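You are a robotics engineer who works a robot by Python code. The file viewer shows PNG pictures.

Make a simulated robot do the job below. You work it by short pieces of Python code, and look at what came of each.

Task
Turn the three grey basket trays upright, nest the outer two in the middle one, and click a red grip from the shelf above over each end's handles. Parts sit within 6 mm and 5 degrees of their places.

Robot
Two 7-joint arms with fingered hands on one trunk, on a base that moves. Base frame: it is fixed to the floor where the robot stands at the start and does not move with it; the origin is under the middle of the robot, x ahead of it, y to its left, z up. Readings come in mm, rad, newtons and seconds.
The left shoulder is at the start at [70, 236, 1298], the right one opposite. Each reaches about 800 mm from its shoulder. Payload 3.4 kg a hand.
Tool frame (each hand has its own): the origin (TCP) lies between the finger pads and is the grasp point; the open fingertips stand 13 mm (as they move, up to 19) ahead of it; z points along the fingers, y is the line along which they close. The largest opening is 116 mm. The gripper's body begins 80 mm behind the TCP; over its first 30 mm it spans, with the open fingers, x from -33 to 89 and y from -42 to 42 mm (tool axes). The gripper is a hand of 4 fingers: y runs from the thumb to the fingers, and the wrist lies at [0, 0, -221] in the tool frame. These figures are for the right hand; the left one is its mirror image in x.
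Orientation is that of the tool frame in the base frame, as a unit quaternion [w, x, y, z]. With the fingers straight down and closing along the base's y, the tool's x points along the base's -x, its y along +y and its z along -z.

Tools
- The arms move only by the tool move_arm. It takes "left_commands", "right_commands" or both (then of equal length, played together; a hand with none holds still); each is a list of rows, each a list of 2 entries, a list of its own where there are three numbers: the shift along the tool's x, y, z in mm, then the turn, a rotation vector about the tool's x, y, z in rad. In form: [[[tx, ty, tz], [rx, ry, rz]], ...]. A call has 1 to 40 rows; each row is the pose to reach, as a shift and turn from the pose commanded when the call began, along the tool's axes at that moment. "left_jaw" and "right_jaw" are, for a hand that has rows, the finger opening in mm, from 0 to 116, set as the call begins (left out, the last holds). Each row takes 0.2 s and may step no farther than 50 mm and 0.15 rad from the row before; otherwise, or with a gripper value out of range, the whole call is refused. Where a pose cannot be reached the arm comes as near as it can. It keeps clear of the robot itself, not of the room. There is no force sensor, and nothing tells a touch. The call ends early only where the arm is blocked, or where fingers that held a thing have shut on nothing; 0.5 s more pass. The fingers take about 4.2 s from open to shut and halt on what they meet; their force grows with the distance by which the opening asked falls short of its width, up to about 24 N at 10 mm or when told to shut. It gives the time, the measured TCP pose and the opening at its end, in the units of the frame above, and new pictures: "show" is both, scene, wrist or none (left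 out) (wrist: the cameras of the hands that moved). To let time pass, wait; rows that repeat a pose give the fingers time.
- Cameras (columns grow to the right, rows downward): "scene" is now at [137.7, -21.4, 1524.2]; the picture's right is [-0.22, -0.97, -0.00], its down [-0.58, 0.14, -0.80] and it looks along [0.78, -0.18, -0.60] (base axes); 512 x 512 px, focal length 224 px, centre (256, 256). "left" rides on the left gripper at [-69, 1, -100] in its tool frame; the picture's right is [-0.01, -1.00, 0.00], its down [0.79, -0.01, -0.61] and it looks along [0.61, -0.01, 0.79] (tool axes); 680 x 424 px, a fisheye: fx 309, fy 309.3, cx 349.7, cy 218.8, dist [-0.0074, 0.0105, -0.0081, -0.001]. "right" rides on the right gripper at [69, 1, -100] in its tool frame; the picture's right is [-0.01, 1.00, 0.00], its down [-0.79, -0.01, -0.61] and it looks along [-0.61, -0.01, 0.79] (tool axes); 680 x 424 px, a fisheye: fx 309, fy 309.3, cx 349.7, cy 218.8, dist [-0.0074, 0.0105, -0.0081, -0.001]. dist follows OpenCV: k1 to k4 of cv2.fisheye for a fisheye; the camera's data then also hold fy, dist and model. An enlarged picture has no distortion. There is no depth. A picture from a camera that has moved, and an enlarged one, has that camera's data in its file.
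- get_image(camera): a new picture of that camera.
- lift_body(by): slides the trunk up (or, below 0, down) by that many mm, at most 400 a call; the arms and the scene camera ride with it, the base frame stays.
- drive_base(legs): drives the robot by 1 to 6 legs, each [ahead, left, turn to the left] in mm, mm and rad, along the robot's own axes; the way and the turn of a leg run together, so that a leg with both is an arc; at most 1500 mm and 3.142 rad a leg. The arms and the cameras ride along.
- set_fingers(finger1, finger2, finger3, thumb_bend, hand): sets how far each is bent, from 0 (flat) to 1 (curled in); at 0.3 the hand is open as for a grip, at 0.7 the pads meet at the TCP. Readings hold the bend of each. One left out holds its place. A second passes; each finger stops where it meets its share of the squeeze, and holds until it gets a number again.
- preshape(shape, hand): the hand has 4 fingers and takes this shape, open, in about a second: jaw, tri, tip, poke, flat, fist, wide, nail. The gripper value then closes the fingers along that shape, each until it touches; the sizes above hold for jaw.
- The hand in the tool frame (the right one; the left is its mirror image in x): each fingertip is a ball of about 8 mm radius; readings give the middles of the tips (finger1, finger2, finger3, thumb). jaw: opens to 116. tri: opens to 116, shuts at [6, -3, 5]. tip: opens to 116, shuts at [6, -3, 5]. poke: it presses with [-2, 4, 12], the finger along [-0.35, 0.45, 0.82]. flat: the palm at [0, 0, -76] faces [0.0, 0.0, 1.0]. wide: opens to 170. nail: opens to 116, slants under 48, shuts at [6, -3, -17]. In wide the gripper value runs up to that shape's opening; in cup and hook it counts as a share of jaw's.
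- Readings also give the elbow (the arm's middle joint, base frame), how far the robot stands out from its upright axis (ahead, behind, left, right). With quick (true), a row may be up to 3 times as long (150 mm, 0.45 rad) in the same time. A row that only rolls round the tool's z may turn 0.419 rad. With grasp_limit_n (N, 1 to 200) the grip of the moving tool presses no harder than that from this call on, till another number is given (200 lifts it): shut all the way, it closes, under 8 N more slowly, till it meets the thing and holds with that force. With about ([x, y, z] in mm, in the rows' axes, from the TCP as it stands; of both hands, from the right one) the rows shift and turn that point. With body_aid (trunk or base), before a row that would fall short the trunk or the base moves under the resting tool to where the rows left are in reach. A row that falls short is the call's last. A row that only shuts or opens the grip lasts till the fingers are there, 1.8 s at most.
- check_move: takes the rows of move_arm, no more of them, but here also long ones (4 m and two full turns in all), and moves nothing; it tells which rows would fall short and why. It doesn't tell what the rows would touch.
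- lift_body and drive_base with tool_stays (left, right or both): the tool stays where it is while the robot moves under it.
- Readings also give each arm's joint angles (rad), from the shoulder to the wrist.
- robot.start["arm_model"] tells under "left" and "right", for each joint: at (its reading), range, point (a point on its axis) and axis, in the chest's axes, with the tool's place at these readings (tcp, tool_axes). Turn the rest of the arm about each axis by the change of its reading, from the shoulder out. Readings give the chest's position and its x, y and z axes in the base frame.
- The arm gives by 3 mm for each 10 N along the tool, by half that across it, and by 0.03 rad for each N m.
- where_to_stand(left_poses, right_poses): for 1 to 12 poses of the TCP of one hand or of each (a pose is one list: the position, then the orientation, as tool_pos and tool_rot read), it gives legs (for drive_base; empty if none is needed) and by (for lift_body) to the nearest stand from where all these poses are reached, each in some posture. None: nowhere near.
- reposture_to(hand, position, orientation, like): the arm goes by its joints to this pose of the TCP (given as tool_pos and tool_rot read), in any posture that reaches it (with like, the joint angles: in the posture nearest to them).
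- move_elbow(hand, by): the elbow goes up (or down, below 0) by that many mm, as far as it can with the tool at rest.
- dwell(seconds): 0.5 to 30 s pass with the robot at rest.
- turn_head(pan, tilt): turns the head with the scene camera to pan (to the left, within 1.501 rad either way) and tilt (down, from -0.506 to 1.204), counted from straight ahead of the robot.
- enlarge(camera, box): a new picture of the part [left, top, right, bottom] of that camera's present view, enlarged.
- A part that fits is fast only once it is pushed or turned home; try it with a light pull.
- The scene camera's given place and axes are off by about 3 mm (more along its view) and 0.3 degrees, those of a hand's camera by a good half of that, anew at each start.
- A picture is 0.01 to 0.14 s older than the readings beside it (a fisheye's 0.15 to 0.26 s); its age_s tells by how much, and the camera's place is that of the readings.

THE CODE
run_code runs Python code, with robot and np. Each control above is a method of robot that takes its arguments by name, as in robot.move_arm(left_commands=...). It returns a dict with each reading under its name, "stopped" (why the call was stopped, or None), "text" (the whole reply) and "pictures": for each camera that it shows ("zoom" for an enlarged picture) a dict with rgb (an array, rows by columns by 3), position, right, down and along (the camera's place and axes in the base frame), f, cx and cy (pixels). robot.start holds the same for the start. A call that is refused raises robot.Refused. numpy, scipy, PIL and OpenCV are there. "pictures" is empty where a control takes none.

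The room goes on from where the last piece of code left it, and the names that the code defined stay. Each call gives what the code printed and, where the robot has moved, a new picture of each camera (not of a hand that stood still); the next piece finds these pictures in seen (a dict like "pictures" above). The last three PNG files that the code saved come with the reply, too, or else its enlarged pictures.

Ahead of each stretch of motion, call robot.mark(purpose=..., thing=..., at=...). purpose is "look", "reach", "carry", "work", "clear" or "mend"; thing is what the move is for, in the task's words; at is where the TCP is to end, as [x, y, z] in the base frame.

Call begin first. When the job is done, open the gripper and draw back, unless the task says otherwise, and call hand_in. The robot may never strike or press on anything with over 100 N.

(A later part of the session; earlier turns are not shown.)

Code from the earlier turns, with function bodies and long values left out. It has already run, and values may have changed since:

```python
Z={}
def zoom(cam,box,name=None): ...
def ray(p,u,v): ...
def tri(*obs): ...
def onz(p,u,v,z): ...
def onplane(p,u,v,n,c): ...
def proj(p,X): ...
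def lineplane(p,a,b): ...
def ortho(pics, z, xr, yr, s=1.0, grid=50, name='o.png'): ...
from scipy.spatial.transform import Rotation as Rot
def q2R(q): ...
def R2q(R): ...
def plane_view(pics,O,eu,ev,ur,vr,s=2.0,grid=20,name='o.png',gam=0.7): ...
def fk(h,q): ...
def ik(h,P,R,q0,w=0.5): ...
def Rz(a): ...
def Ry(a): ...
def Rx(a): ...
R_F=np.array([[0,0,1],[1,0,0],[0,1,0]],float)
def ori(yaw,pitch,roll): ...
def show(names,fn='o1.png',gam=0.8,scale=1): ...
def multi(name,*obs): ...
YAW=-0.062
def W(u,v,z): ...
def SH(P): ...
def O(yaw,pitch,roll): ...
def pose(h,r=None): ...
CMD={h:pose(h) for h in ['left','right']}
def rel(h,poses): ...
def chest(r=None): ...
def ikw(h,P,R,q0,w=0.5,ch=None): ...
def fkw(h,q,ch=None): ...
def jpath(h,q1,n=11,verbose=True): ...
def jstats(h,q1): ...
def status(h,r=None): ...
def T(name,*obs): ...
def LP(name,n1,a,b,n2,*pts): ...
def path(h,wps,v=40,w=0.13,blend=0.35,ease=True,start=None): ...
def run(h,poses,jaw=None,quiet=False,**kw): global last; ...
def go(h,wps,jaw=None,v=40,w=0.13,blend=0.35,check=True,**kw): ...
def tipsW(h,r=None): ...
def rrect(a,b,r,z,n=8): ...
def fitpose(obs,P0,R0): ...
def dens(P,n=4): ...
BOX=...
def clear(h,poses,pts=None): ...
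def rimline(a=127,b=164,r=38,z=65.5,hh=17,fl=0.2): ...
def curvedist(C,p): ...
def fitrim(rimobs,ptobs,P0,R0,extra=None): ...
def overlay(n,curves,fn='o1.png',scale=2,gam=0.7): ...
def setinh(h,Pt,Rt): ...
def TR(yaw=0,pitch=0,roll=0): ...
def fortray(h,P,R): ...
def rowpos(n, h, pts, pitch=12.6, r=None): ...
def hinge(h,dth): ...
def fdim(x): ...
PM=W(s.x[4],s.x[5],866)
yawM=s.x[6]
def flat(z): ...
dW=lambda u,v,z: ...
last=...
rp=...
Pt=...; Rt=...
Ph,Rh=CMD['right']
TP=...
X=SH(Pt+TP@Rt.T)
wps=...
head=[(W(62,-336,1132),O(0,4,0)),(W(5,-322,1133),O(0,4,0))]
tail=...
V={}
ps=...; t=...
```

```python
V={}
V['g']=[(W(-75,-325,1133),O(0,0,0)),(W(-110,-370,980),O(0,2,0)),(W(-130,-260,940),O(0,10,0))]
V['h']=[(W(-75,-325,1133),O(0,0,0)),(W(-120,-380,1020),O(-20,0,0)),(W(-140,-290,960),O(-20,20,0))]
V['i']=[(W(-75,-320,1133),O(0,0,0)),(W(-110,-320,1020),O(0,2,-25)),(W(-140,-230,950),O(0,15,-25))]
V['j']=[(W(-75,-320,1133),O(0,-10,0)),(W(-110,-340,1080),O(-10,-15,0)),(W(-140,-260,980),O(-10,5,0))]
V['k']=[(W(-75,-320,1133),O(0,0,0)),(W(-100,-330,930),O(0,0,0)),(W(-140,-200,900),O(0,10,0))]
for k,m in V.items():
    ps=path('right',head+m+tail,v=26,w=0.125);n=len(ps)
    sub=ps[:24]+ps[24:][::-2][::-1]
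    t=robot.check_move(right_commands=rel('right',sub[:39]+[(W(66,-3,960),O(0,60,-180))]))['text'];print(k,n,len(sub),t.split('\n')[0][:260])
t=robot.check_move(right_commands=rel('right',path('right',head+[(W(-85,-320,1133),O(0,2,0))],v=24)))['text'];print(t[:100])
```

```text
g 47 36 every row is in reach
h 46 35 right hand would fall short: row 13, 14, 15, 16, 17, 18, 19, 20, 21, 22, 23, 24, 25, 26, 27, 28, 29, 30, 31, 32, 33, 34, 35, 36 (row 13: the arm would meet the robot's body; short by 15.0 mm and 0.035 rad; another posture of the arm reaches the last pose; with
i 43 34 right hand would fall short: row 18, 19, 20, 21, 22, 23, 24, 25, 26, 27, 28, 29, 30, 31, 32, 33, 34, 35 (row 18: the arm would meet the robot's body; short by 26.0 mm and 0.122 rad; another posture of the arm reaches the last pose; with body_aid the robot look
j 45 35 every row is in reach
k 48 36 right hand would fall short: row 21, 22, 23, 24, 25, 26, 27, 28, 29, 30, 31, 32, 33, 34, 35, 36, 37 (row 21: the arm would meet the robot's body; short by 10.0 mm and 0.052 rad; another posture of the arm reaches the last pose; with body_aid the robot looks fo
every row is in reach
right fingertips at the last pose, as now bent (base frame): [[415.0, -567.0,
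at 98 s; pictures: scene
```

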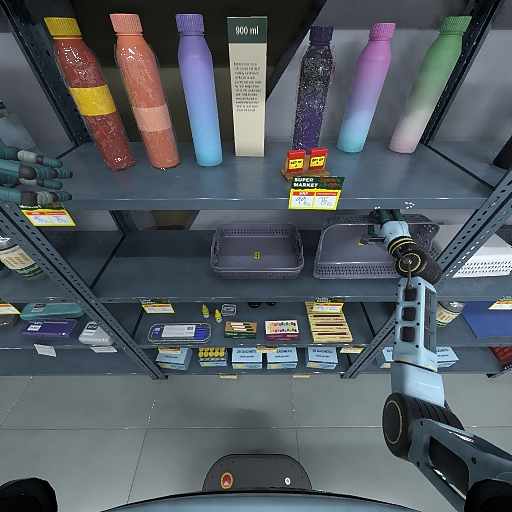

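```python
ps=path('right',head+V['g']+tail,v=26,w=0.125)
k=int(np.argmin([np.linalg.norm(P-W(-130,-260,940)) for P,R in ps]))+1;print(k,len(ps))
c1=clear('right',ps[:k+3]);c2=clear('right',ps[k:],hinge('right',-38));print(c1,c2,sep='\n')
if min(c1.values())>=11 and min(c2.values())>25:
    ok=run('right',ps[:k])
    t=robot.check_move(right_commands=rel('right',ps[k:]+[(W(66,-3,960),O(0,60,-180))]))['text'];print(t[:300])
    if ok and 'every row' in t and last['right_joint angles'][5]<0:
        go('right',tail,v=26,w=0.125)
        zoom('scene',[165,190,350,375],'s26');show(['s26'],gam=0.7,scale=2)
```

```text
18 47
{'shelf': 13, 'upper': 72, 'tagU': 79, 'tagL': 400, 'tagR': 17, 'postL': 632, 'postR': 12, 'chest': 273, 'postL2': 667, 'postR2': 37, 'tagUL': 592, 'trayM': 24, 'trayM2': 39}
{'shelf': 43, 'upper': 111, 'tagU': 114, 'tagL': 206, 'tagR': 9, 'postL': 378, 'postR': 117, 'chest': 187, 'postL2': 413, 'postR2': 152, 'tagUL': 288, 'trayM': 38, 'trayM2': 38}
at 98 s; pictures: none, as the robot has not moved
```

```python
cc={}
for P,R in ps[k-4:]:
    pt=np.degrees(np.arcsin(-R[2,2]))
    for n,d in clear('right',[(P,R)],hinge('right',-min(38,pt+8))).items(): cc[n]=min(cc.get(n,1e9),d)
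print(cc)
if min(cc.values())>25:
    ok=run('right',ps[:k])
    t=robot.check_move(right_commands=rel('right',ps[k:]+[(W(66,-3,960),O(0,60,-180))]))['text'];print(t[:300])
    if ok and 'every row' in t and last['right_joint angles'][5]<0:
        go('right',tail,v=26,w=0.125)
        zoom('scene',[165,190,350,375],'s26');show(['s26'],gam=0.7,scale=2)
```

```text
{'shelf': 53, 'upper': 111, 'tagU': 114, 'tagL': 206, 'tagR': 37, 'postL': 378, 'postR': 63, 'chest': 187, 'postL2': 413, 'postR2': 87, 'tagUL': 288, 'trayM': 38, 'trayM2': 38}
right t 102.7 stopped None SH [-130.1 -271.9  946.1] err [-1.3 -0.5 -0.1] roterr [-0.2 -0.1  0.1] w 14.6
  q [-0.607, -0.117, 0.176, 2.04, -1.698, 0.222, 1.655] elbow [-640. -208. 1058.] chest [-54.7, -236.8, 1298.0] bend [0.72, 0.72, 0.72, 0.67]
  tips [[18.9, 5.0, -0.1], [-19.1, 7.0, -0.1], [-19.2, -6.1, 0.2], [19.2, -8.5, 1.5]]
right hand would fall short: row 3, 4, 5, 6, 7, 8, 9, 10, 11, 12, 13, 14, 15, 16, 17, 18, 19, 20, 21, 22, 23, 24, 25, 26, 27, 28, 29, 30 (row 3: the arm would meet the robot's body; short by 19.0 mm and 0.122 rad; another posture of the arm reaches the last pose; with body_aid the robot looks for a
at 103 s; pictures: scene, right
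```

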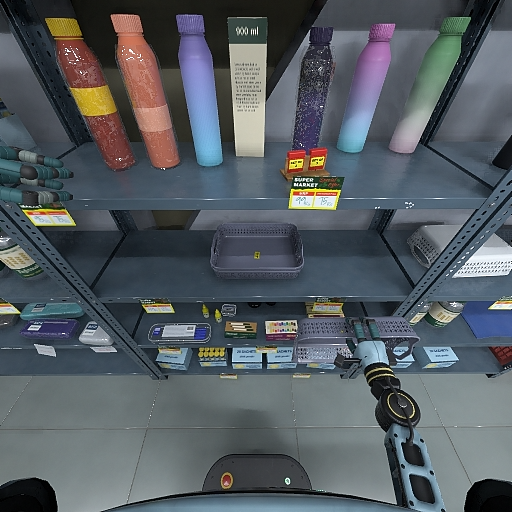

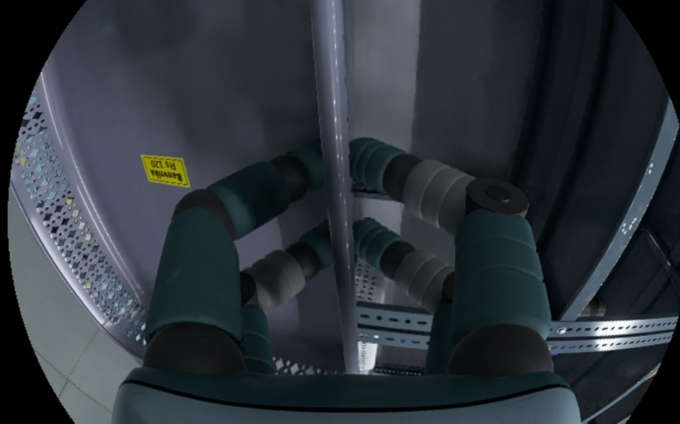

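```python
P,R=W(-175,-160,950),O(0,40,-12)
q,e=ikw('right',P,R,[-0.45,0.35,-0.45,2.3,-0.9,-0.9,1.0]);print(q.round(2).tolist(),e,jstats('right',q));jpath('right',q,6)
q0=np.array(last['right_joint angles']);cc={}
for t in np.linspace(0,1,11):
    p_,R_,_=fkw('right',q0+(q-q0)*t);pt=np.degrees(np.arcsin(-R_[2,2]))
    print(Rot.from_matrix(Rz(-YAW)@R_@R_F.T).as_euler('ZYX',degrees=True),end=' ')
    for n,d in clear('right',[(p_,R_)],hinge('right',-min(38,pt+8))).items(): cc[n]=min(cc.get(n,1e9),d)
print(cc)
if min(cc.values())>30 and jstats('right',q)[0]<45:
    last=robot.reposture_to(hand='right',position=[float(x) for x in P],orientation=R2q(R),like=[float(x) for x in q])
    CMD['right']=(P,R);status('right')
    tail2=[(W(-220,-80,965),O(0,48,-90)),(W(-220,-40,1005),O(0,47,-150)),(W(-150,-8,1025),O(0,47,-180))]
    print(clear('right',path('right',tail2),hinge('right',-38)))
    if last['right_joint angles'][5]<0 and not last['stopped']:
        go('right',tail2,v=26,w=0.125)
        zoom('scene',[165,190,350,375],'s26');show(['s26'],gam=0.7,scale=2)
```

```text
[-0.37, 0.52, -0.53, 2.36, -0.38, -1.12, 0.62] 0.0015230218321469371 (98, -95, -175, 256)
   0.0 [-132. -271.  948.] wr [-350. -272.  986.] el [-639. -208. 1059.] dev 0
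   0.2 [-105. -266. 1009.] wr [-326. -249. 1016.] el [-628. -239. 1052.] dev 67
   0.4 [ -95. -253. 1035.] wr [-314. -223. 1042.] el [-616. -270. 1048.] dev 96
   0.6 [ -99. -229. 1028.] wr [-315. -198. 1064.] el [-602. -301. 1049.] dev 92
   0.8 [-123. -195.  995.] wr [-326. -176. 1081.] el [-587. -331. 1053.] dev 59
   1.0 [-175. -160.  950.] wr [-345. -160. 1092.] el [-573. -359. 1062.] dev 0
[ 0.4  9.9 -0.9] [-2.   4.8 -1.4] [-4.3  1.7 -1.1] [-6.3  0.7 -0.4] [-7.8  1.7  0.2] [-8.5  4.7  0.3] [-8.2  9.3 -0.3] [-7.1 15.3 -1.8] [-5.2 22.6 -4.3] [-2.8 30.9 -7.6] [ -0.  40. -12.] {'shelf': 6, 'upper': 198, 'tagU': 194, 'tagL': 357, 'tagR': 12, 'postL': 592, 'postR': 113, 'chest': 254, 'postL2': 626, 'postR2': 145, 'tagUL': 541, 'trayM': 98, 'trayM2': 73}
at 103 s; pictures: none, as the robot has not moved
```

```python
res=[]
for u,v,z,pt in [(-155,-200,945,18),(-155,-180,945,20),(-160,-160,940,22),(-160,-150,930,20),(-150,-210,945,15)]:
    for j2 in (0.15,0.35):
        P,R=W(u,v,z),O(0,pt,0)
        q,e=ikw('right',P,R,[-0.55,j2,-0.35,2.1,-1.5,-0.5,1.6]);print(u,v,z,pt,q.round(2).tolist(),round(e,2),jstats('right',q))
```

```text
-155 -200 945 18 [-0.58, 0.48, -0.37, 2.17, -1.01, -0.57, 1.29] 0.0 (47, -117, -155, 128)
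-155 -200 945 18 [-0.56, 0.53, -0.4, 2.17, -1.01, -0.61, 1.34] 0.0 (51, -115, -155, 134)
-155 -180 945 20 [-0.54, 0.46, -0.43, 2.18, -0.94, -0.64, 1.2] 0.0 (55, -112, -155, 153)
-155 -180 945 20 [-0.52, 0.5, -0.46, 2.18, -0.95, -0.68, 1.24] 0.0 (59, -110, -155, 160)
-160 -160 940 22 [-0.52, 0.41, -0.48, 2.18, -0.92, -0.69, 1.13] 0.0 (58, -111, -160, 173)
-160 -160 940 22 [-0.5, 0.45, -0.51, 2.18, -0.93, -0.72, 1.17] 0.0 (62, -109, -160, 180)
-160 -150 930 20 [-0.54, 0.32, -0.48, 2.11, -1.06, -0.61, 1.2] 0.0 (47, -115, -160, 165)
-160 -150 930 20 [-0.52, 0.37, -0.51, 2.11, -1.06, -0.65, 1.23] 0.0 (52, -112, -160, 172)
-150 -210 945 15 [-0.6, 0.44, -0.31, 2.13, -1.13, -0.48, 1.4] 0.0 (36, -120, -150, 102)
-150 -210 945 15 [-0.58, 0.49, -0.35, 2.13, -1.14, -0.53, 1.44] 0.0 (40, -118, -150, 109)
at 103 s; pictures: none, as the robot has not moved
```

```python
P,R=W(-155,-190,938),O(0,16,0)
q,e=ikw('right',P,R,[-0.58,0.2,-0.3,2.1,-1.3,-0.42,1.3]);st=jstats('right',q);print(q.round(2).tolist(),e,st)
if st[0]<45 and st[1]<-112 and q[5]<-0.3:
    last=robot.reposture_to(hand='right',position=[float(x) for x in P],orientation=R2q(R),like=[float(x) for x in q])
    CMD['right']=(P,R);status('right')
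    tail2=[(W(-185,-135,950),O(0,45,-25)),(W(-220,-80,965),O(0,48,-90)),(W(-220,-40,1005),O(0,47,-150)),(W(-150,-8,1025),O(0,47,-180))]
    print(clear('right',path('right',tail2)[2:],hinge('right',-38)))
    if last['right_joint angles'][5]<0 and not last['stopped']:
        go('right',tail2,v=26,w=0.12)
        zoom('scene',[165,190,350,375],'s26');show(['s26'],gam=0.7,scale=2)
```

```text
[-0.63, 0.29, -0.3, 2.12, -1.14, -0.42, 1.27] 0.0007795910275828803 (30, -124, -155, 109)
Traceback (most recent call last):
  File "code69", line 5, in <module>
    last=robot.reposture_to(hand='right',position=[float(x) for x in P],orientation=R2q(R),like=[float(x) for x in q])
Refused: it found no way there; nothing moved
at 103 s; pictures: scene
```

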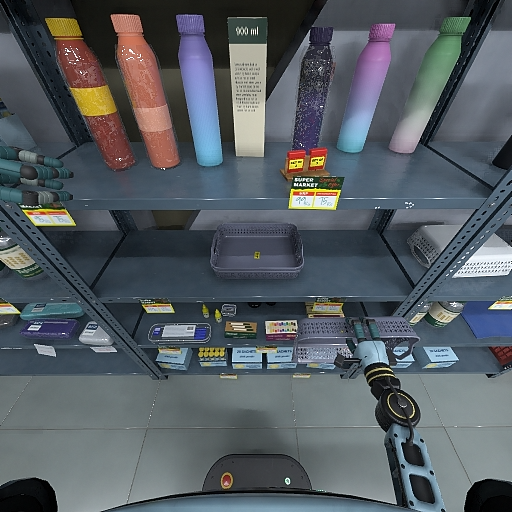

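```python
def bywrist(u,v,z,yaw,pt,roll):
    R=O(yaw,pt,roll);return (W(u,v,z)+221*R[:,2],R)
tail3=[(W(-220,-80,965),O(0,48,-90)),(W(-220,-40,1005),O(0,47,-150)),(W(-150,-8,1025),O(0,47,-180))]
V={}
for yaw in (-15,-22,-30):
  for dv in (0,30):
    for pt in (8,14):
        V[(yaw,dv,pt)]=[bywrist(-352,-272+dv,990,yaw,pt,0),(W(-190,-180,945),O(yaw/2,42,-20))]
for k_,m in V.items():
    ps=path('right',m+tail3,v=26,w=0.12);n=len(ps)
    sub=ps[:24]+ps[24:][::-2][::-1]
    t=robot.check_move(right_commands=rel('right',sub[:39]+[(W(66,-3,960),O(0,60,-180))]))['text'];print(k_,n,SH(m[0][0]),t.split('\n')[0][:60],t.split('\n')[0][-230:-130])
```

```text
(-15, 0, 8) 34 [-140.6 -328.6  959.2] right hand would fall short: row 3, 4, 5, 6, 7, 8, 9, 10, 11  24, 25, 26, 27, 28, 29, 30 (row 3: the arm would meet the robot's body; short by 15.0 mm and 0.087 
(-15, 0, 14) 34 [-144.9 -327.5  936.5] right hand would fall short: row 3, 4, 5, 6, 7, 8, 9, 10, 11 , 24, 25, 26, 27, 28, 29, 30 (row 3: the arm would meet the robot's body; short by 8.0 mm and 0.052 
(-15, 30, 8) 34 [-140.6 -298.6  959.2] right hand would fall short: row 3, 4, 5, 6, 7, 8, 9, 10, 11 , 24, 25, 26, 27, 28, 29, 30 (row 3: the arm would meet the robot's body; short by 9.0 mm and 0.087 
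(-15, 30, 14) 33 [-144.9 -297.5  936.5] right hand would fall short: row 3, 4, 5, 6, 7, 8, 9, 10, 11  24, 25, 26, 27, 28, 29, 30 (row 3: the arm would meet the robot's body; short by 10.0 mm and 0.105 
(-22, 0, 8) 35 [-149.1 -354.   959.2] right hand would fall short: row 3, 4, 5, 6, 7, 8, 9, 10, 11 , 25, 26, 27, 28, 29, 30, 31 (row 3: the arm would meet the robot's body; short by 7.0 mm and 0.035 
(-22, 0, 14) 35 [-153.2 -352.3  936.5] right hand would fall short: row 3, 4, 5, 6, 7, 8, 9, 10, 11 , 25, 26, 27, 28, 29, 30, 31 (row 3: the arm would meet the robot's body; short by 9.0 mm and 0.035 
(-22, 30, 8) 35 [-149.1 -324.   959.2] every row is in reach 
(-22, 30, 14) 35 [-153.2 -322.3  936.5] right hand would fall short: row 3, 4, 5, 6, 7, 8, 9, 10, 11  25, 26, 27, 28, 29, 30, 31 (row 3: the arm would meet the robot's body; short by 17.0 mm and 0.122 
(-30, 0, 8) 37 [-162.5 -381.4  959.2] every row is in reach 
(-30, 0, 14) 37 [-166.3 -379.2  936.5] right hand would fall short: row 3, 4, 5, 6, 7, 8, 9, 10, 11 , 26, 27, 28, 29, 30, 31, 32 (row 3: the arm would meet the robot's body; short by 9.0 mm and 0.035 
(-30, 30, 8) 37 [-162.5 -351.4  959.2] right hand would fall short: row 5 (row 5: the arm would mee and would fall short: row 5 (row 5: the arm would meet the robot's body; short by 11.0 mm and 0.105 
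(-30, 30, 14) 37 [-166.3 -349.2  936.5] right hand would fall short: row 3, 4, 5, 6, 7, 8, 9, 10, 11  26, 27, 28, 29, 30, 31, 32 (row 3: the arm would meet the robot's body; short by 10.0 mm and 0.052
at 103 s; pictures: scene
```

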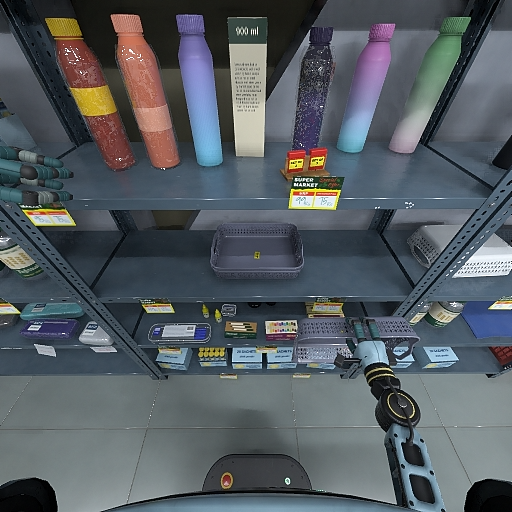

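```python
V={}
V['a']=[(W(-170,-272,935),O(0,42,-30)),(W(-200,-250,930),O(0,48,-90)),(W(-200,-150,955),O(0,48,-150)),(W(-150,-8,1025),O(0,47,-180))]
V['b']=[(W(-170,-255,935),O(12,42,-25)),(W(-200,-220,930),O(18,48,-85)),(W(-200,-120,960),O(15,48,-145)),(W(-150,-8,1025),O(0,47,-180))]
V['c']=[(W(-170,-290,935),O(8,42,-25)),(W(-200,-260,925),O(15,48,-85)),(W(-200,-120,960),O(15,48,-145)),(W(-150,-8,1025),O(0,47,-180))]
V['d']=[(W(-170,-240,935),O(25,42,-20)),(W(-200,-200,925),O(30,48,-80)),(W(-200,-110,950),O(25,48,-145)),(W(-130,-20,1015),O(8,47,-180))]
for k_,m in V.items():
    ps=path('right',m,v=26,w=0.12);n=len(ps)
    t=robot.check_move(right_commands=rel('right',ps[:37]+[(W(-50,-5,1015),O(0,50,-180)),(W(30,-3,1010),O(0,54,-180)),(W(66,-3,960),O(0,60,-180))]))['text'];print(k_,n,t.split('\n')[0][:300])
    print('   ',clear('right',ps[2:],hinge('right',-38)))
```

```text
a 31 right hand would fall short: row 7, 8, 9, 10, 11, 12, 13, 14, 15, 16, 17, 18, 19, 20, 21, 22, 23, 24, 25, 26, 27, 28, 29, 30, 31, 32, 33, 34 (row 7: the arm would meet the robot's body; short by 3.0 mm and 0.07 rad; another posture of the arm reaches the last pose; with body_aid the robot looks for 
    {'shelf': 21, 'upper': 133, 'tagU': 138, 'tagL': 206, 'tagR': 24, 'postL': 378, 'postR': 52, 'chest': 236, 'postL2': 413, 'postR2': 81, 'tagUL': 288, 'trayM': 30, 'trayM2': 20}
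b 31 right hand would fall short: row 19, 20, 21, 22, 23, 24, 25, 26, 27, 28, 29, 30, 31, 32, 33, 34 (row 19: joint 5 at its end (1 is at the shoulder); short by 12.0 mm and 0.122 rad; another posture of the arm reaches the last pose; with body_aid the robot looks for a place from which the rows are in r
    {'shelf': 0, 'upper': 133, 'tagU': 138, 'tagL': 206, 'tagR': 1, 'postL': 378, 'postR': 73, 'chest': 241, 'postL2': 413, 'postR2': 106, 'tagUL': 288, 'trayM': 29, 'trayM2': 11}
c 31 right hand would fall short: row 20, 21, 22, 23, 24, 25, 26, 27, 28, 29, 30, 31, 32, 33, 34 (row 20: joint 5 at its end (1 is at the shoulder); short by 16.0 mm and 0.122 rad; another posture of the arm reaches the last pose; with body_aid the robot looks for a place from which the rows are in reach
    {'shelf': 0, 'upper': 133, 'tagU': 138, 'tagL': 206, 'tagR': 2, 'postL': 378, 'postR': 41, 'chest': 241, 'postL2': 413, 'postR2': 72, 'tagUL': 288, 'trayM': 30, 'trayM2': 12}
d 32 right hand would fall short: row 23, 24, 25, 26, 27, 28, 29, 30, 31, 32, 33, 34 (row 23: joint 5 at its end (1 is at the shoulder); short by 8.0 mm and 0.087 rad; another posture of the arm reaches the last pose; with body_aid the robot looks for a place from which the rows are in reach)
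    {'shelf': 0, 'upper': 143, 'tagU': 146, 'tagL': 191, 'tagR': 0, 'postL': 364, 'postR': 101, 'chest': 235, 'postL2': 398, 'postR2': 133, 'tagUL': 285, 'trayM': 0, 'trayM2': 0}
at 103 s; pictures: scene
```

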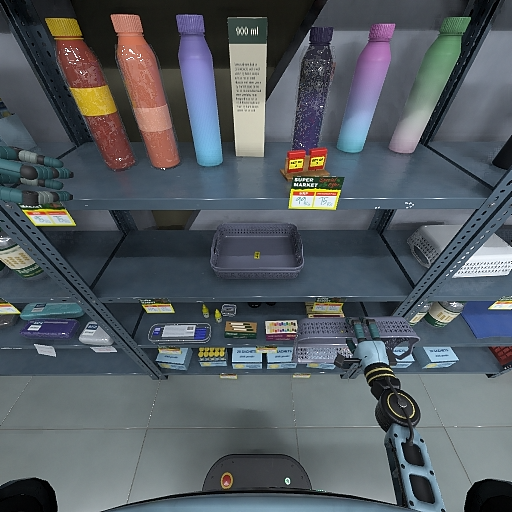

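```python
done=False
for (u,v,z,pt,j2) in [(-185,-225,940,18,0.45),(-180,-265,946,14,0.5),(-140,-240,946,14,0.5)]:
    P,R=W(u,v,z),O(0,pt,0)
    q,e=ikw('right',P,R,[-0.7,j2,-0.2,2.1,-1.4,-0.45,1.6]);st=jstats('right',q);print(q.round(2).tolist(),e,st)
    if st[0]<60 and st[1]<-108 and q[5]<-0.25:
        try:
            last=robot.reposture_to(hand='right',position=[float(x) for x in P],orientation=R2q(R),like=[float(x) for x in q])
            CMD['right']=(P,R);status('right');done=True;break
        except robot.Refused as ex: print('refused',ex)
```

```text
[-0.74, 0.52, -0.28, 2.21, -1.14, -0.51, 1.46] 0.0014093365142243373 (30, -130, -185, 102)
refused it found no way there; nothing moved
[-0.8, 0.53, -0.14, 2.17, -1.36, -0.39, 1.73] 0.000459568973814323 (14, -132, -180, 60)
refused it found no way there; nothing moved
[-0.59, 0.53, -0.27, 2.11, -1.14, -0.47, 1.51] 0.0012774512362687296 (33, -118, -140, 79)
refused it found no way there; nothing moved
at 103 s; pictures: scene
```

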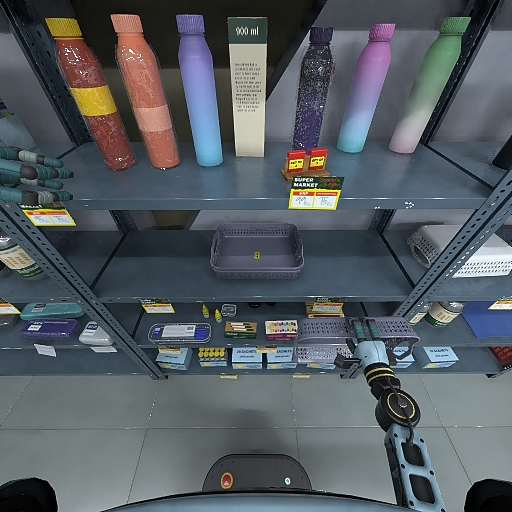

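```python
q=np.array(last['right_joint angles']);p0,R0,_=fk('right',q)
for i in range(12):
    qq=q.copy();qq[1]+=0.12;q,e=ik('right',p0,R0,qq,w=0.5);print(q.round(2).tolist(),SH(fkw('right',q)[2][3]),round(e,2))
good=[]
for yaw in (-18,-24,-30):
  for dv in (-15,10,35):
    for pt in (3,6,9):
        m=[bywrist(-352,-272+dv,986,yaw,pt,0),(W(-190,-180,945),O(yaw/2,42,-20))]
        ps=path('right',m,v=30,w=0.14)
        t=robot.check_move(right_commands=rel('right',ps))['text'];print((yaw,dv,pt),'OK' if 'every row' in t else '-',end='; ')
  print()
```

```text
[-0.61, -0.07, 0.15, 2.04, -1.69, 0.18, 1.68] [-641.6 -220.3 1059. ] 0.0
[-0.62, -0.03, 0.13, 2.04, -1.7, 0.14, 1.71] [-643.3 -231.6 1059.5] 0.0
[-0.63, 0.01, 0.11, 2.04, -1.71, 0.11, 1.75] [-644.2 -240.7 1060.1] 0.0
[-0.63, 0.03, 0.1, 2.04, -1.72, 0.08, 1.78] [-644.7 -246.9 1060.6] 0.0
[-0.63, 0.05, 0.09, 2.04, -1.74, 0.07, 1.81] [-644.9 -250.7 1060.9] 0.0
[-0.63, 0.06, 0.08, 2.04, -1.76, 0.06, 1.83] [-645.  -253.2 1061.2] 0.0
[-0.63, 0.06, 0.08, 2.04, -1.77, 0.06, 1.85] [-645.1 -254.9 1061.3] 0.0
[-0.63, 0.07, 0.08, 2.04, -1.79, 0.05, 1.87] [-645.1 -256.2 1061.5] 0.0
[-0.63, 0.07, 0.08, 2.04, -1.8, 0.05, 1.89] [-645.2 -257.2 1061.6] 0.0
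[-0.63, 0.08, 0.07, 2.04, -1.81, 0.05, 1.9] [-645.2 -258.  1061.7] 0.0
[-0.63, 0.08, 0.07, 2.04, -1.82, 0.04, 1.91] [-645.2 -258.6 1061.7] 0.0
[-0.63, 0.08, 0.07, 2.04, -1.83, 0.04, 1.92] [-645.2 -259.2 1061.8] 0.0
(-18, -15, 3) OK; (-18, -15, 6) OK; (-18, -15, 9) -; (-18, 10, 3) OK; (-18, 10, 6) OK; (-18, 10, 9) -; (-18, 35, 3) OK; (-18, 35, 6) OK; (-18, 35, 9) -; 
(-24, -15, 3) OK; (-24, -15, 6) OK; (-24, -15, 9) -; (-24, 10, 3) OK; (-24, 10, 6) OK; (-24, 10, 9) -; (-24, 35, 3) -; (-24, 35, 6) OK; (-24, 35, 9) -; 
(-30, -15, 3) OK; (-30, -15, 6) OK; (-30, -15, 9) -; (-30, 10, 3) OK; (-30, 10, 6) -; (-30, 10, 9) -; (-30, 35, 3) -; (-30, 35, 6) -; (-30, 35, 9) -;
at 103 s; pictures: scene
```

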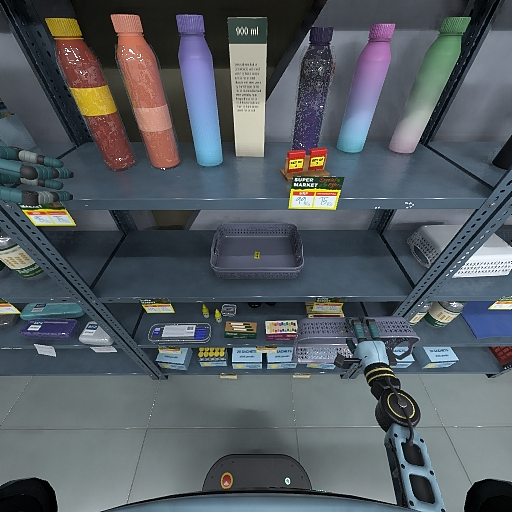

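```python
m=[bywrist(-352,-260,986,-18,5,0),(W(-190,-180,945),O(-9,42,-20))]
ps=path('right',m+tail3,v=28,w=0.13)
t=robot.check_move(right_commands=rel('right',ps[:39]+[(W(66,-3,960),O(0,60,-180))]))['text'];print(len(ps),t[:200])
if 'every row' in t:
    run('right',path('right',m[:1],v=30,w=0.13,ease=False))
    ps=path('right',m[1:]+tail3,v=26,w=0.12)
    t=robot.check_move(right_commands=rel('right',ps[:39]+[(W(66,-3,960),O(0,60,-180))]))['text'];print(len(ps),t[:300])
```

```text
32 every row is in reach
right fingertips at the last pose, as now bent (base frame): [[578.0, -298.0, 957.0], [579.0, -260.0, 956.0], [590.0, -260.0, 963.0], [590.0, -298.0, 963.0]]
right t 104.3 stopped None SH [-143.7 -327.4  965.2] err [-1.1  0.6 -1.5] roterr [-0.1 -0.   0.2] w 14.5
  q [-0.653, 0.052, 0.045, 2.059, -1.733, -0.298, 1.84] elbow [-650. -255. 1063.] chest [-54.9, -236.9, 1297.5] bend [0.72, 0.72, 0.72, 0.67]
  tips [[18.9, 5.0, -0.1], [-19.6, 5.3, -0.2], [-19.2, -6.1, 0.2], [19.2, -8.5, 1.5]]
32 every row is in reach
right fingertips at the last pose, as now bent (base frame): [[578.0, -298.0, 957.0], [580.0, -260.0, 957.0], [590.0, -260.0, 963.0], [590.0, -298.0, 963.0]]
at 104 s; pictures: scene, right
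```

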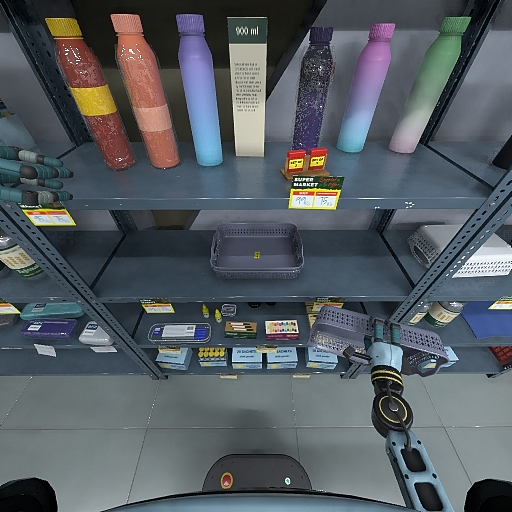

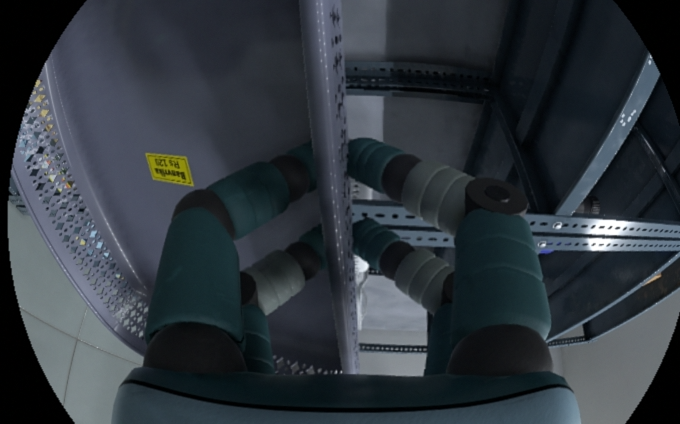

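```python
zoom('scene',[200,205,315,320],'sM2')
cc={}
for P,R in ps:
    pt=np.degrees(np.arcsin(-R[2,2]))
    for n,d in clear('right',[(P,R)],hinge('right',-min(40,pt+4))).items(): cc[n]=min(cc.get(n,1e9),d)
print(cc)
if min(cc.values())>20:
    run('right',ps)
    zoom('scene',[165,190,350,375],'s26');show(['s26'],gam=0.7,scale=2);show(['sM2'],'o2.png',gam=0.7,scale=2)
```

```text
{'shelf': 56, 'upper': 114, 'tagU': 117, 'tagL': 202, 'tagR': 52, 'postL': 378, 'postR': 148, 'chest': 187, 'postL2': 413, 'postR2': 165, 'tagUL': 289, 'trayM': 34, 'trayM2': 33}
right t 111.4 stopped None SH [-149.3   -6.8 1023.7] err [ 0.7  1.2 -1.3] roterr [-0.2  0.2  0. ] w 15.0
  q [0.569, 0.281, -1.194, 2.154, -0.068, -1.824, -1.957] elbow [-355. -288. 1075.] chest [-52.6, -235.7, 1297.8] bend [0.73, 0.72, 0.71, 0.66]
  tips [[19.5, 4.7, -1.2], [-19.3, 5.2, -0.4], [-18.8, -8.1, 1.1], [19.4, -9.3, 1.6]]
at 111 s; pictures: scene, right, o1.png, o2.png
```

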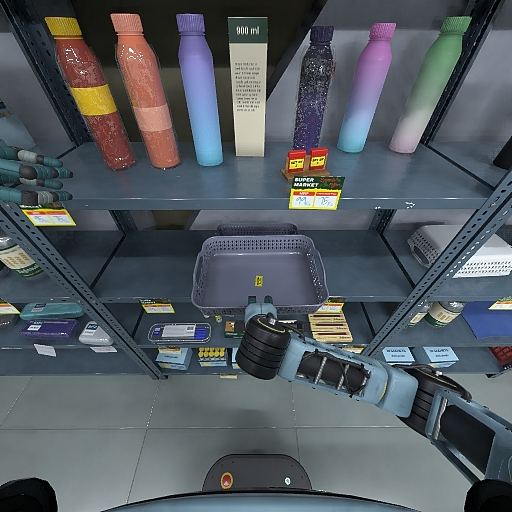

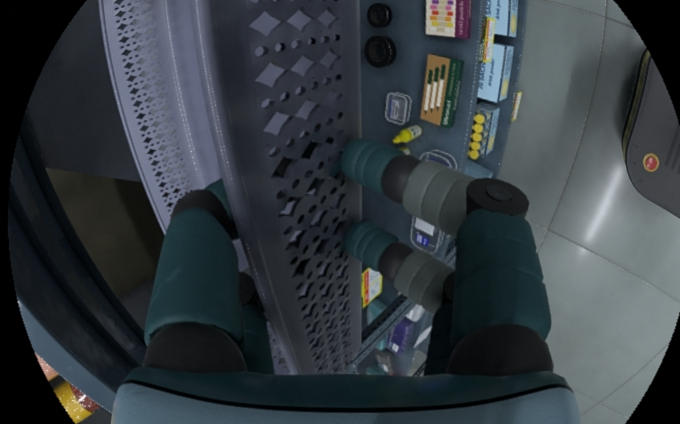

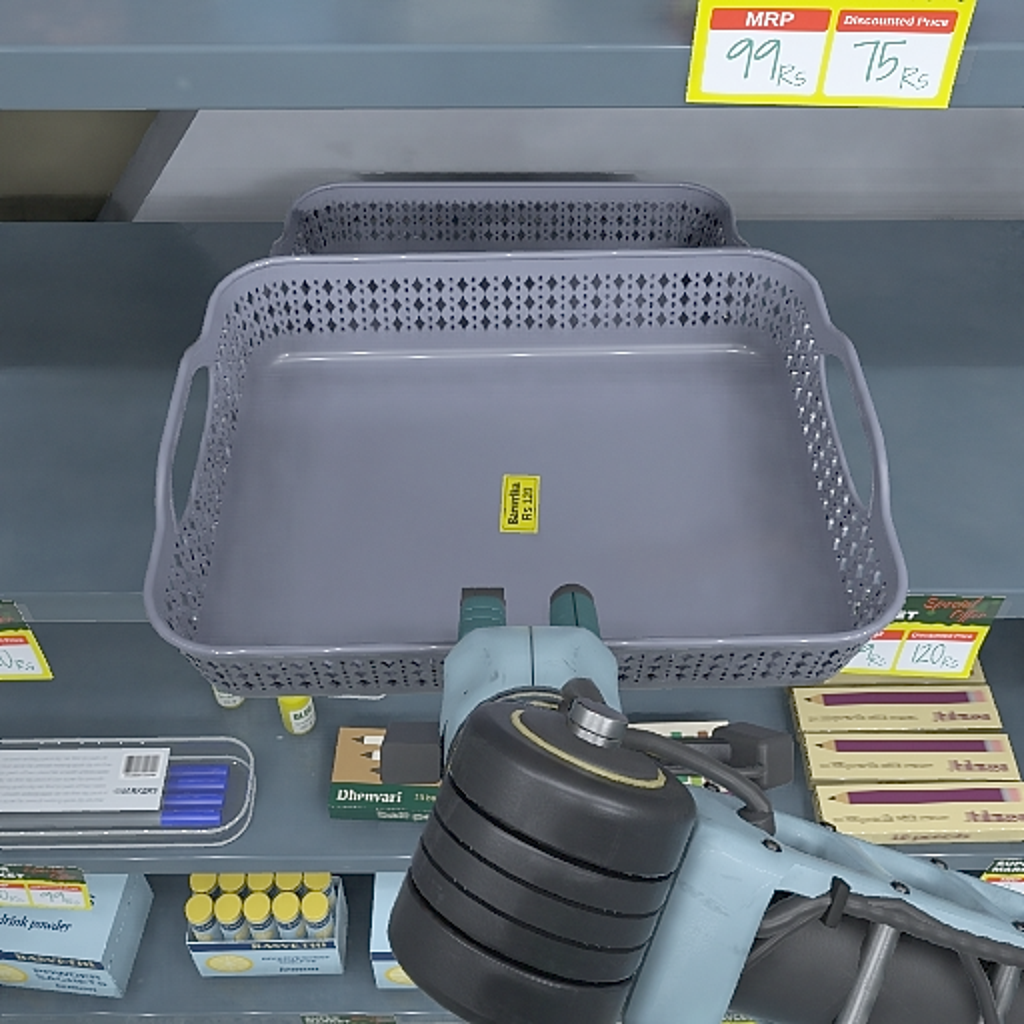

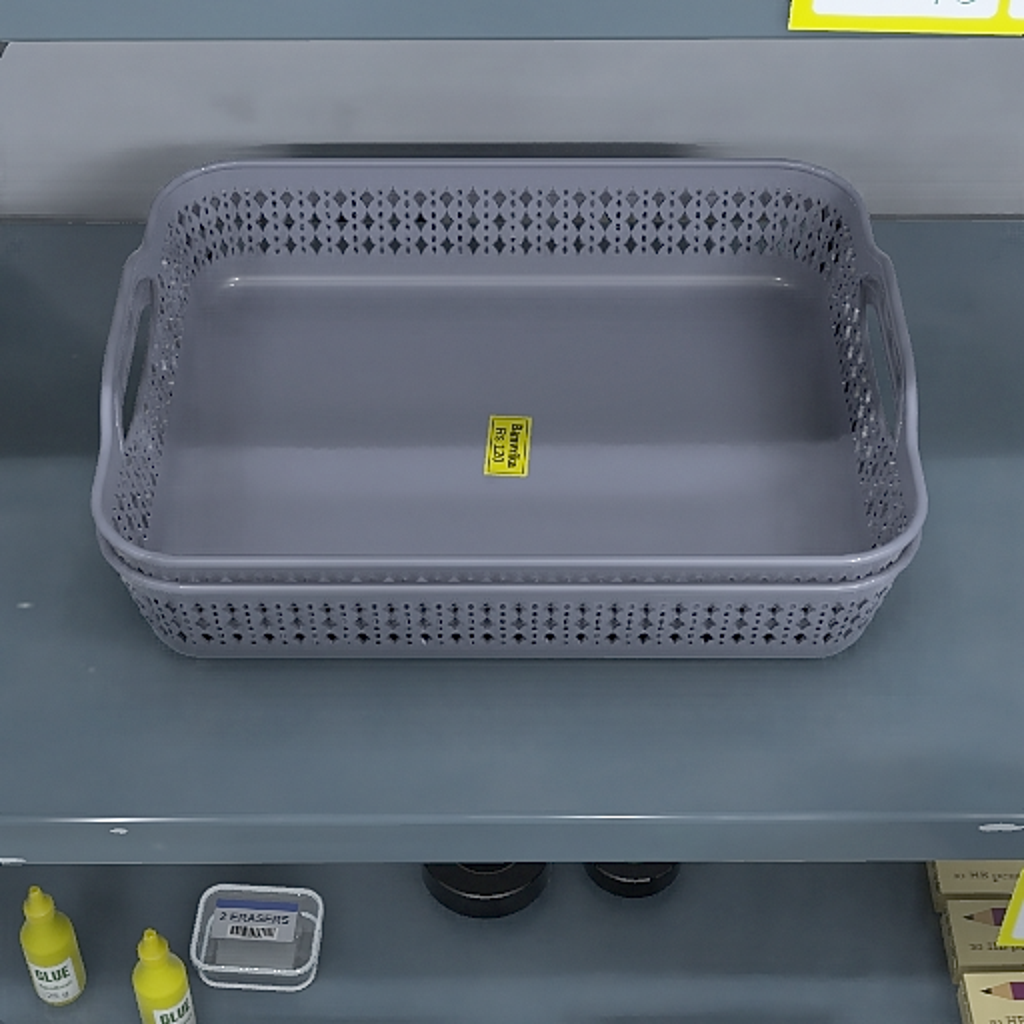

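```python
Z['r26']=seen['right']
rp=np.array([(260,162),(500,161),(750,161),(200,168),(162,197),(148,240),(116,320),(107,385),(103,460),(98,515),(125,549),(200,562),(500,562),(780,562),(885,551),(919,517),(915,455),(910,390),(899,320),(866,225),(848,186),(815,167)])/2
P2,R2=fitrim([('sM2',rp)],[],W(198,-8,880),TR())
rp=np.array([(103,545),(125,571),(200,587),(500,588),(780,588),(885,577),(915,545)])/2
Pm,Rm=fitrim([('sM2',rp)],[],PM,TR(yawM),flat(866))
rp=np.array([(310,260),(500,256),(720,252),(250,268),(217,297),(205,335),(175,410),(165,470),(159,550),(152,605),(190,645),(260,651),(400,649),(660,644),(800,640),(870,627),(900,585),(890,525),(881,460),(868,400),(828,320),(808,278),(775,258)])/2
Pt,Rt=fitrim([('s26',rp),('r26',[(205,20),(214,110),(228,180),(268,315)])],[],W(-30,0,1000),TR())
setinh('right',Pt,Rt);Ph,Rh=CMD['right']
tt=(tipsW('right')-Pt)@Rt;print('tips in tray',tt);print((Rt.T@Rh).round(2).tolist())
c2=SH(P2);y2=Rot.from_matrix(Rz(-YAW)@R2).as_euler('ZYX',degrees=True)[0]
wps=[fortray('right',W(150,c2[1],990),TR(y2,5,0)),fortray('right',W(c2[0]-10,c2[1],956),TR(y2,10,0))]
print(SH(wps[-1][0]),np.degrees(np.arcsin(-wps[-1][1][2,2])))
if abs(c2[0]-199)<6 and abs(y2)<2:
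    go('right',wps,v=25,w=0.08)
    zoom('scene',[195,190,320,315],'s27');show(['s27'],gam=0.7,scale=2)
```

```text
tray [199.1  -8.8 881.3] yaw,pitch,roll [-0.5 -0.2 -0.3] res [ 0.   0.2 -0.1  0.6 -0.8 -0.2  0.3  0.3 -0.  -0.2  0.3 -0.2 -0.   0.2 -0.1  0.1  0.6  0.2 -0.7 -0.3 -0.2  0.1]
tray [198.6  -8.6 866. ] yaw,pitch,roll [-0.4  0.  -0. ] res [ 0.6  0.3 -0.4 -0.2 -0.4  0.2  0.7  0.1 -0.1 -0. ]
tray [ -33.4  -11.4 1004.7] yaw,pitch,roll [ 0.9  1.3 -0.4] res [ 0.1  0.4  0.5  0.3 -0.8 -0.  -1.2 -1.4 -1.8 -1.   0.4  1.1  1.6  1.8  1.2 -1.3 -2.9 -0.9 -1.3 -0.8  0.6 -0.   0.2  2.1 -1.1 -1.9 -2.2]
tips in tray [[-120.7  -13.1   13.8]
 [-119.9   25.7   13.1]
 [-109.4   25.    21.2]
 [-108.7  -13.3   21.6]]
[[-0.02, -0.72, 0.7], [-1.0, 0.02, -0.01], [-0.01, -0.7, -0.72]]
[ 76.9  -2.9 993.6] 55.65587294408255
right t 114.3 stopped None SH [ 78.   -1.5 993.3] err [ 1.1  1.4 -0.3] roterr [ 0.   0.  -0.1] w 15.2
  q [0.965, -0.024, -0.958, 1.056, 0.286, -1.306, -2.274] elbow [-270. -208. 1157.] chest [-53.1, -236.3, 1298.1] bend [0.72, 0.72, 0.71, 0.66]
  tips [[19.5, 4.7, -1.2], [-19.0, 5.6, -1.4], [-18.8, -8.1, 1.1], [17.9, -7.8, 1.1]]
at 114 s; pictures: scene, right, o1.png
```

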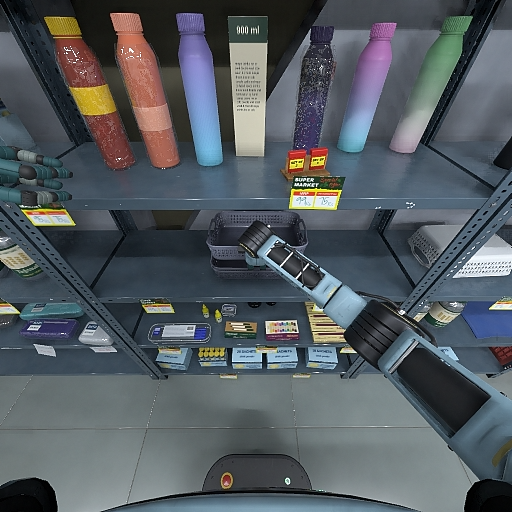

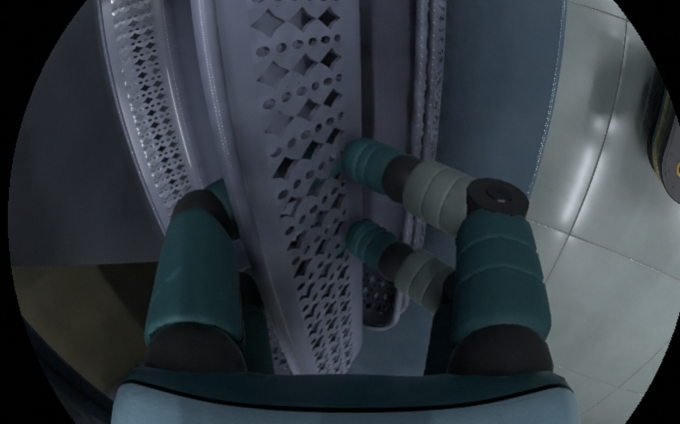

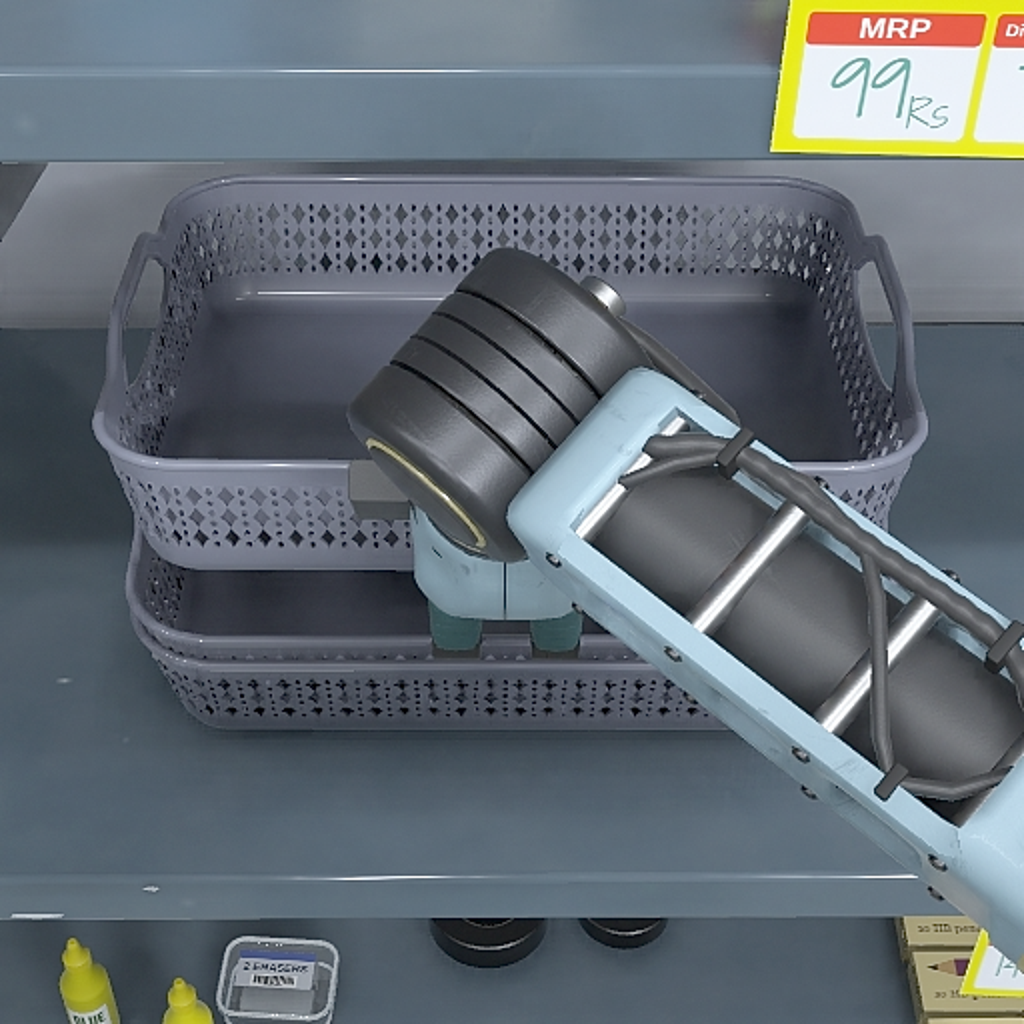

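```python
Z['r27']=seen['right']
rp=np.array([(260,178),(500,178),(750,179),(205,184),(170,210),(128,280),(115,340),(103,405),(103,438),(140,461),(220,465),(330,465),(810,468),(880,461),(921,428),(908,340),(894,280),(852,210),(820,187)])/2
Pt,Rt=fitrim([('s27',rp),('r27',[(205,20),(214,110),(228,180),(268,315)])],[],W(189,-8,956),TR(0,10))
rp=np.array([(131,590),(146,620),(220,640),(400,640),(600,640),(135,555)])/2
Pb,Rb=fitrim([('s27',rp)],[],P2,TR(y2),flat(881.3))
tw=SH(tipsW('right'));print(tw)
d=SH(Pb)-SH(Pt);du=np.clip(d[0]-10,-4,4);dv=np.clip(d[1],-5,5);dz=958.5-tw[:2,2].min();print(du,dv,dz)
Ph,Rh=CMD['right']
if abs(dz+32)<10:
    go('right',[(Ph+dW(du,dv,dz),Rh)],v=8)
    Ph,Rh=CMD['right']
    run('right',[(Ph+dW(-6*k/7,0,18*k/7),Rh) for k in range(1,8)],jaw=36)
    zoom('scene',[195,200,320,325],'s28');show(['s28'],gam=0.7,scale=2);print(SH(tipsW('right')))
```

```text
tray [190.   -8.3 958.3] yaw,pitch,roll [-0.7  9.1 -0.2] res [ 0.1  0.4  0.2  0.7 -0.6 -1.8 -0.5 -1.3  0.4  1.4  0.9  0.8  1.4  0.2 -1.3 -0.  -1.7 -0.5  0.3  2.4 -1.  -2.  -2.6]
tray [199.2  -8.2 881.3] yaw,pitch,roll [-0.1  0.  -0. ] res [-0.2  0.4 -0.3 -0.1  0.1 -0.1 -0.  -0.  -0. ]
[[ 73.  -20.8 991.5]
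 [ 73.1  17.7 991.4]
 [ 85.8  17.1 997. ]
 [ 84.6 -19.6 996.7]]
-0.815199012315702 0.12677906228856806 -32.889664605887106
right t 116.6 stopped None SH [ 76.6  -2.8 960.6] err [ 0.5 -0.  -0.1] roterr [-0.2 -0.1  0.1] w 15.2
  q [0.929, -0.031, -0.981, 1.002, 0.264, -1.229, -2.257] elbow [-277. -207. 1147.] chest [-53.1, -236.1, 1298.1] bend [0.72, 0.72, 0.71, 0.66]
  tips [[19.0, 6.0, -0.5], [-18.8, 6.7, 0.0], [-19.0, -7.0, 1.1], [17.9, -7.8, 1.1]]
right t 118.3 stopped None SH [ 70.6  -3.7 977.6] err [ 0.4 -1.  -1.1] roterr [-0.2  0.   0.1] w 36.3
  q [0.93, -0.007, -0.974, 1.082, 0.272, -1.293, -2.253] elbow [-277. -213. 1147.] chest [-53.5, -236.2, 1298.1] bend [0.58, 0.58, 0.58, 0.58]
  tips [[19.6, 26.5, 4.0], [-19.2, 25.1, 5.0], [-19.3, -25.3, 4.6], [17.7, -26.0, 3.9]]
[[ 50.5 -22.8 959.3]
 [ 53.1  15.9 959.3]
 [ 94.5  15.  988.1]
 [ 93.8 -22.  989. ]]
at 118 s; pictures: scene, right, o1.png
```

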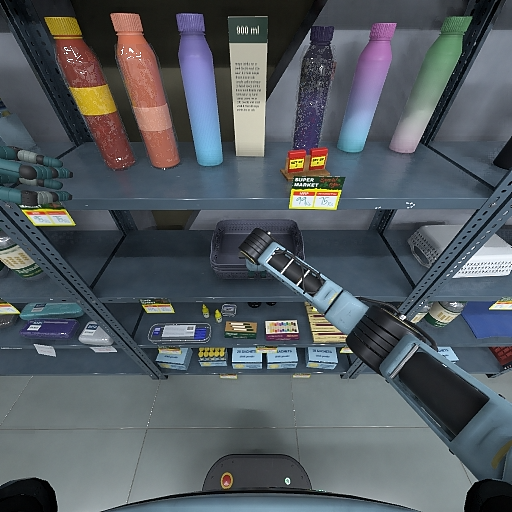

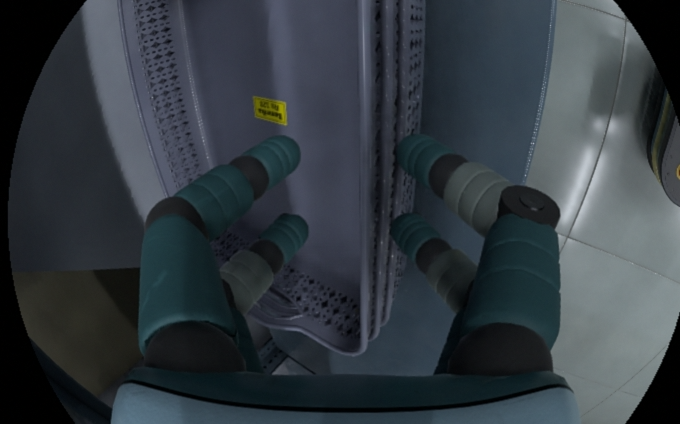

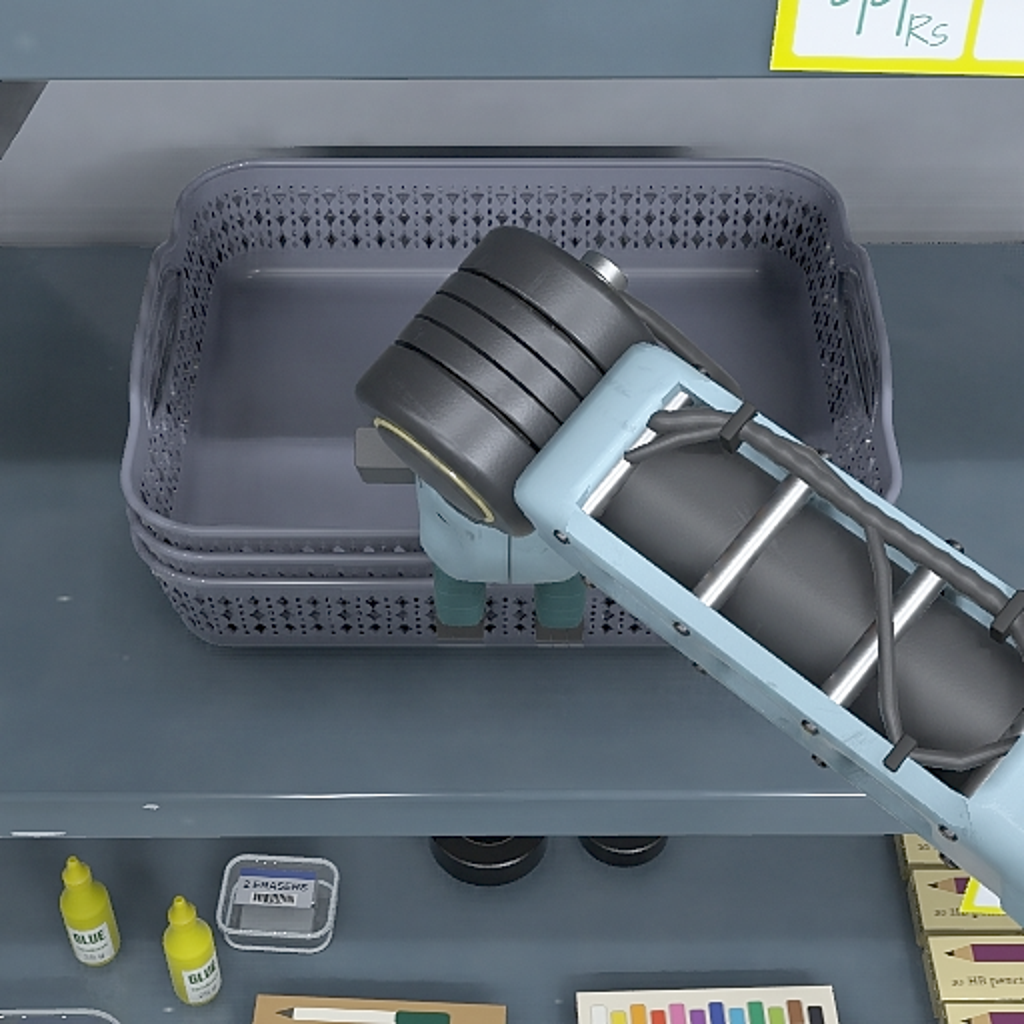

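```python
Z['r28']=seen['right']
rp=np.array([(270,161),(500,160),(740,160),(220,167),(185,195),(148,305),(137,370),(132,440),(126,485),(155,519),(220,531),(400,531),(896,480),(890,425),(885,365),(873,300),(842,205),(815,172)])/2
P3,R3=fitrim([('s28',rp)],[],W(198,-8,896),TR(0,0))
zoom('right',[225,250,405,380],'r28a');zoom('scene',[280,140,335,195],'g2')
show(['r28a'],gam=0.55);show(['s_grip','g2'],'o2.png',gam=0.8,scale=2)
```

```text
tray [201.7  -9.2 897.3] yaw,pitch,roll [-0.5 -0.6 -0.4] res [-0.2 -0.1 -0.4  0.7 -0.1 -1.   0.1  0.1  0.6 -0.  -0.1  0.  -0.1  1.1 -0.1 -1.2 -0.   0.5]
at 118 s; pictures: o1.png
```

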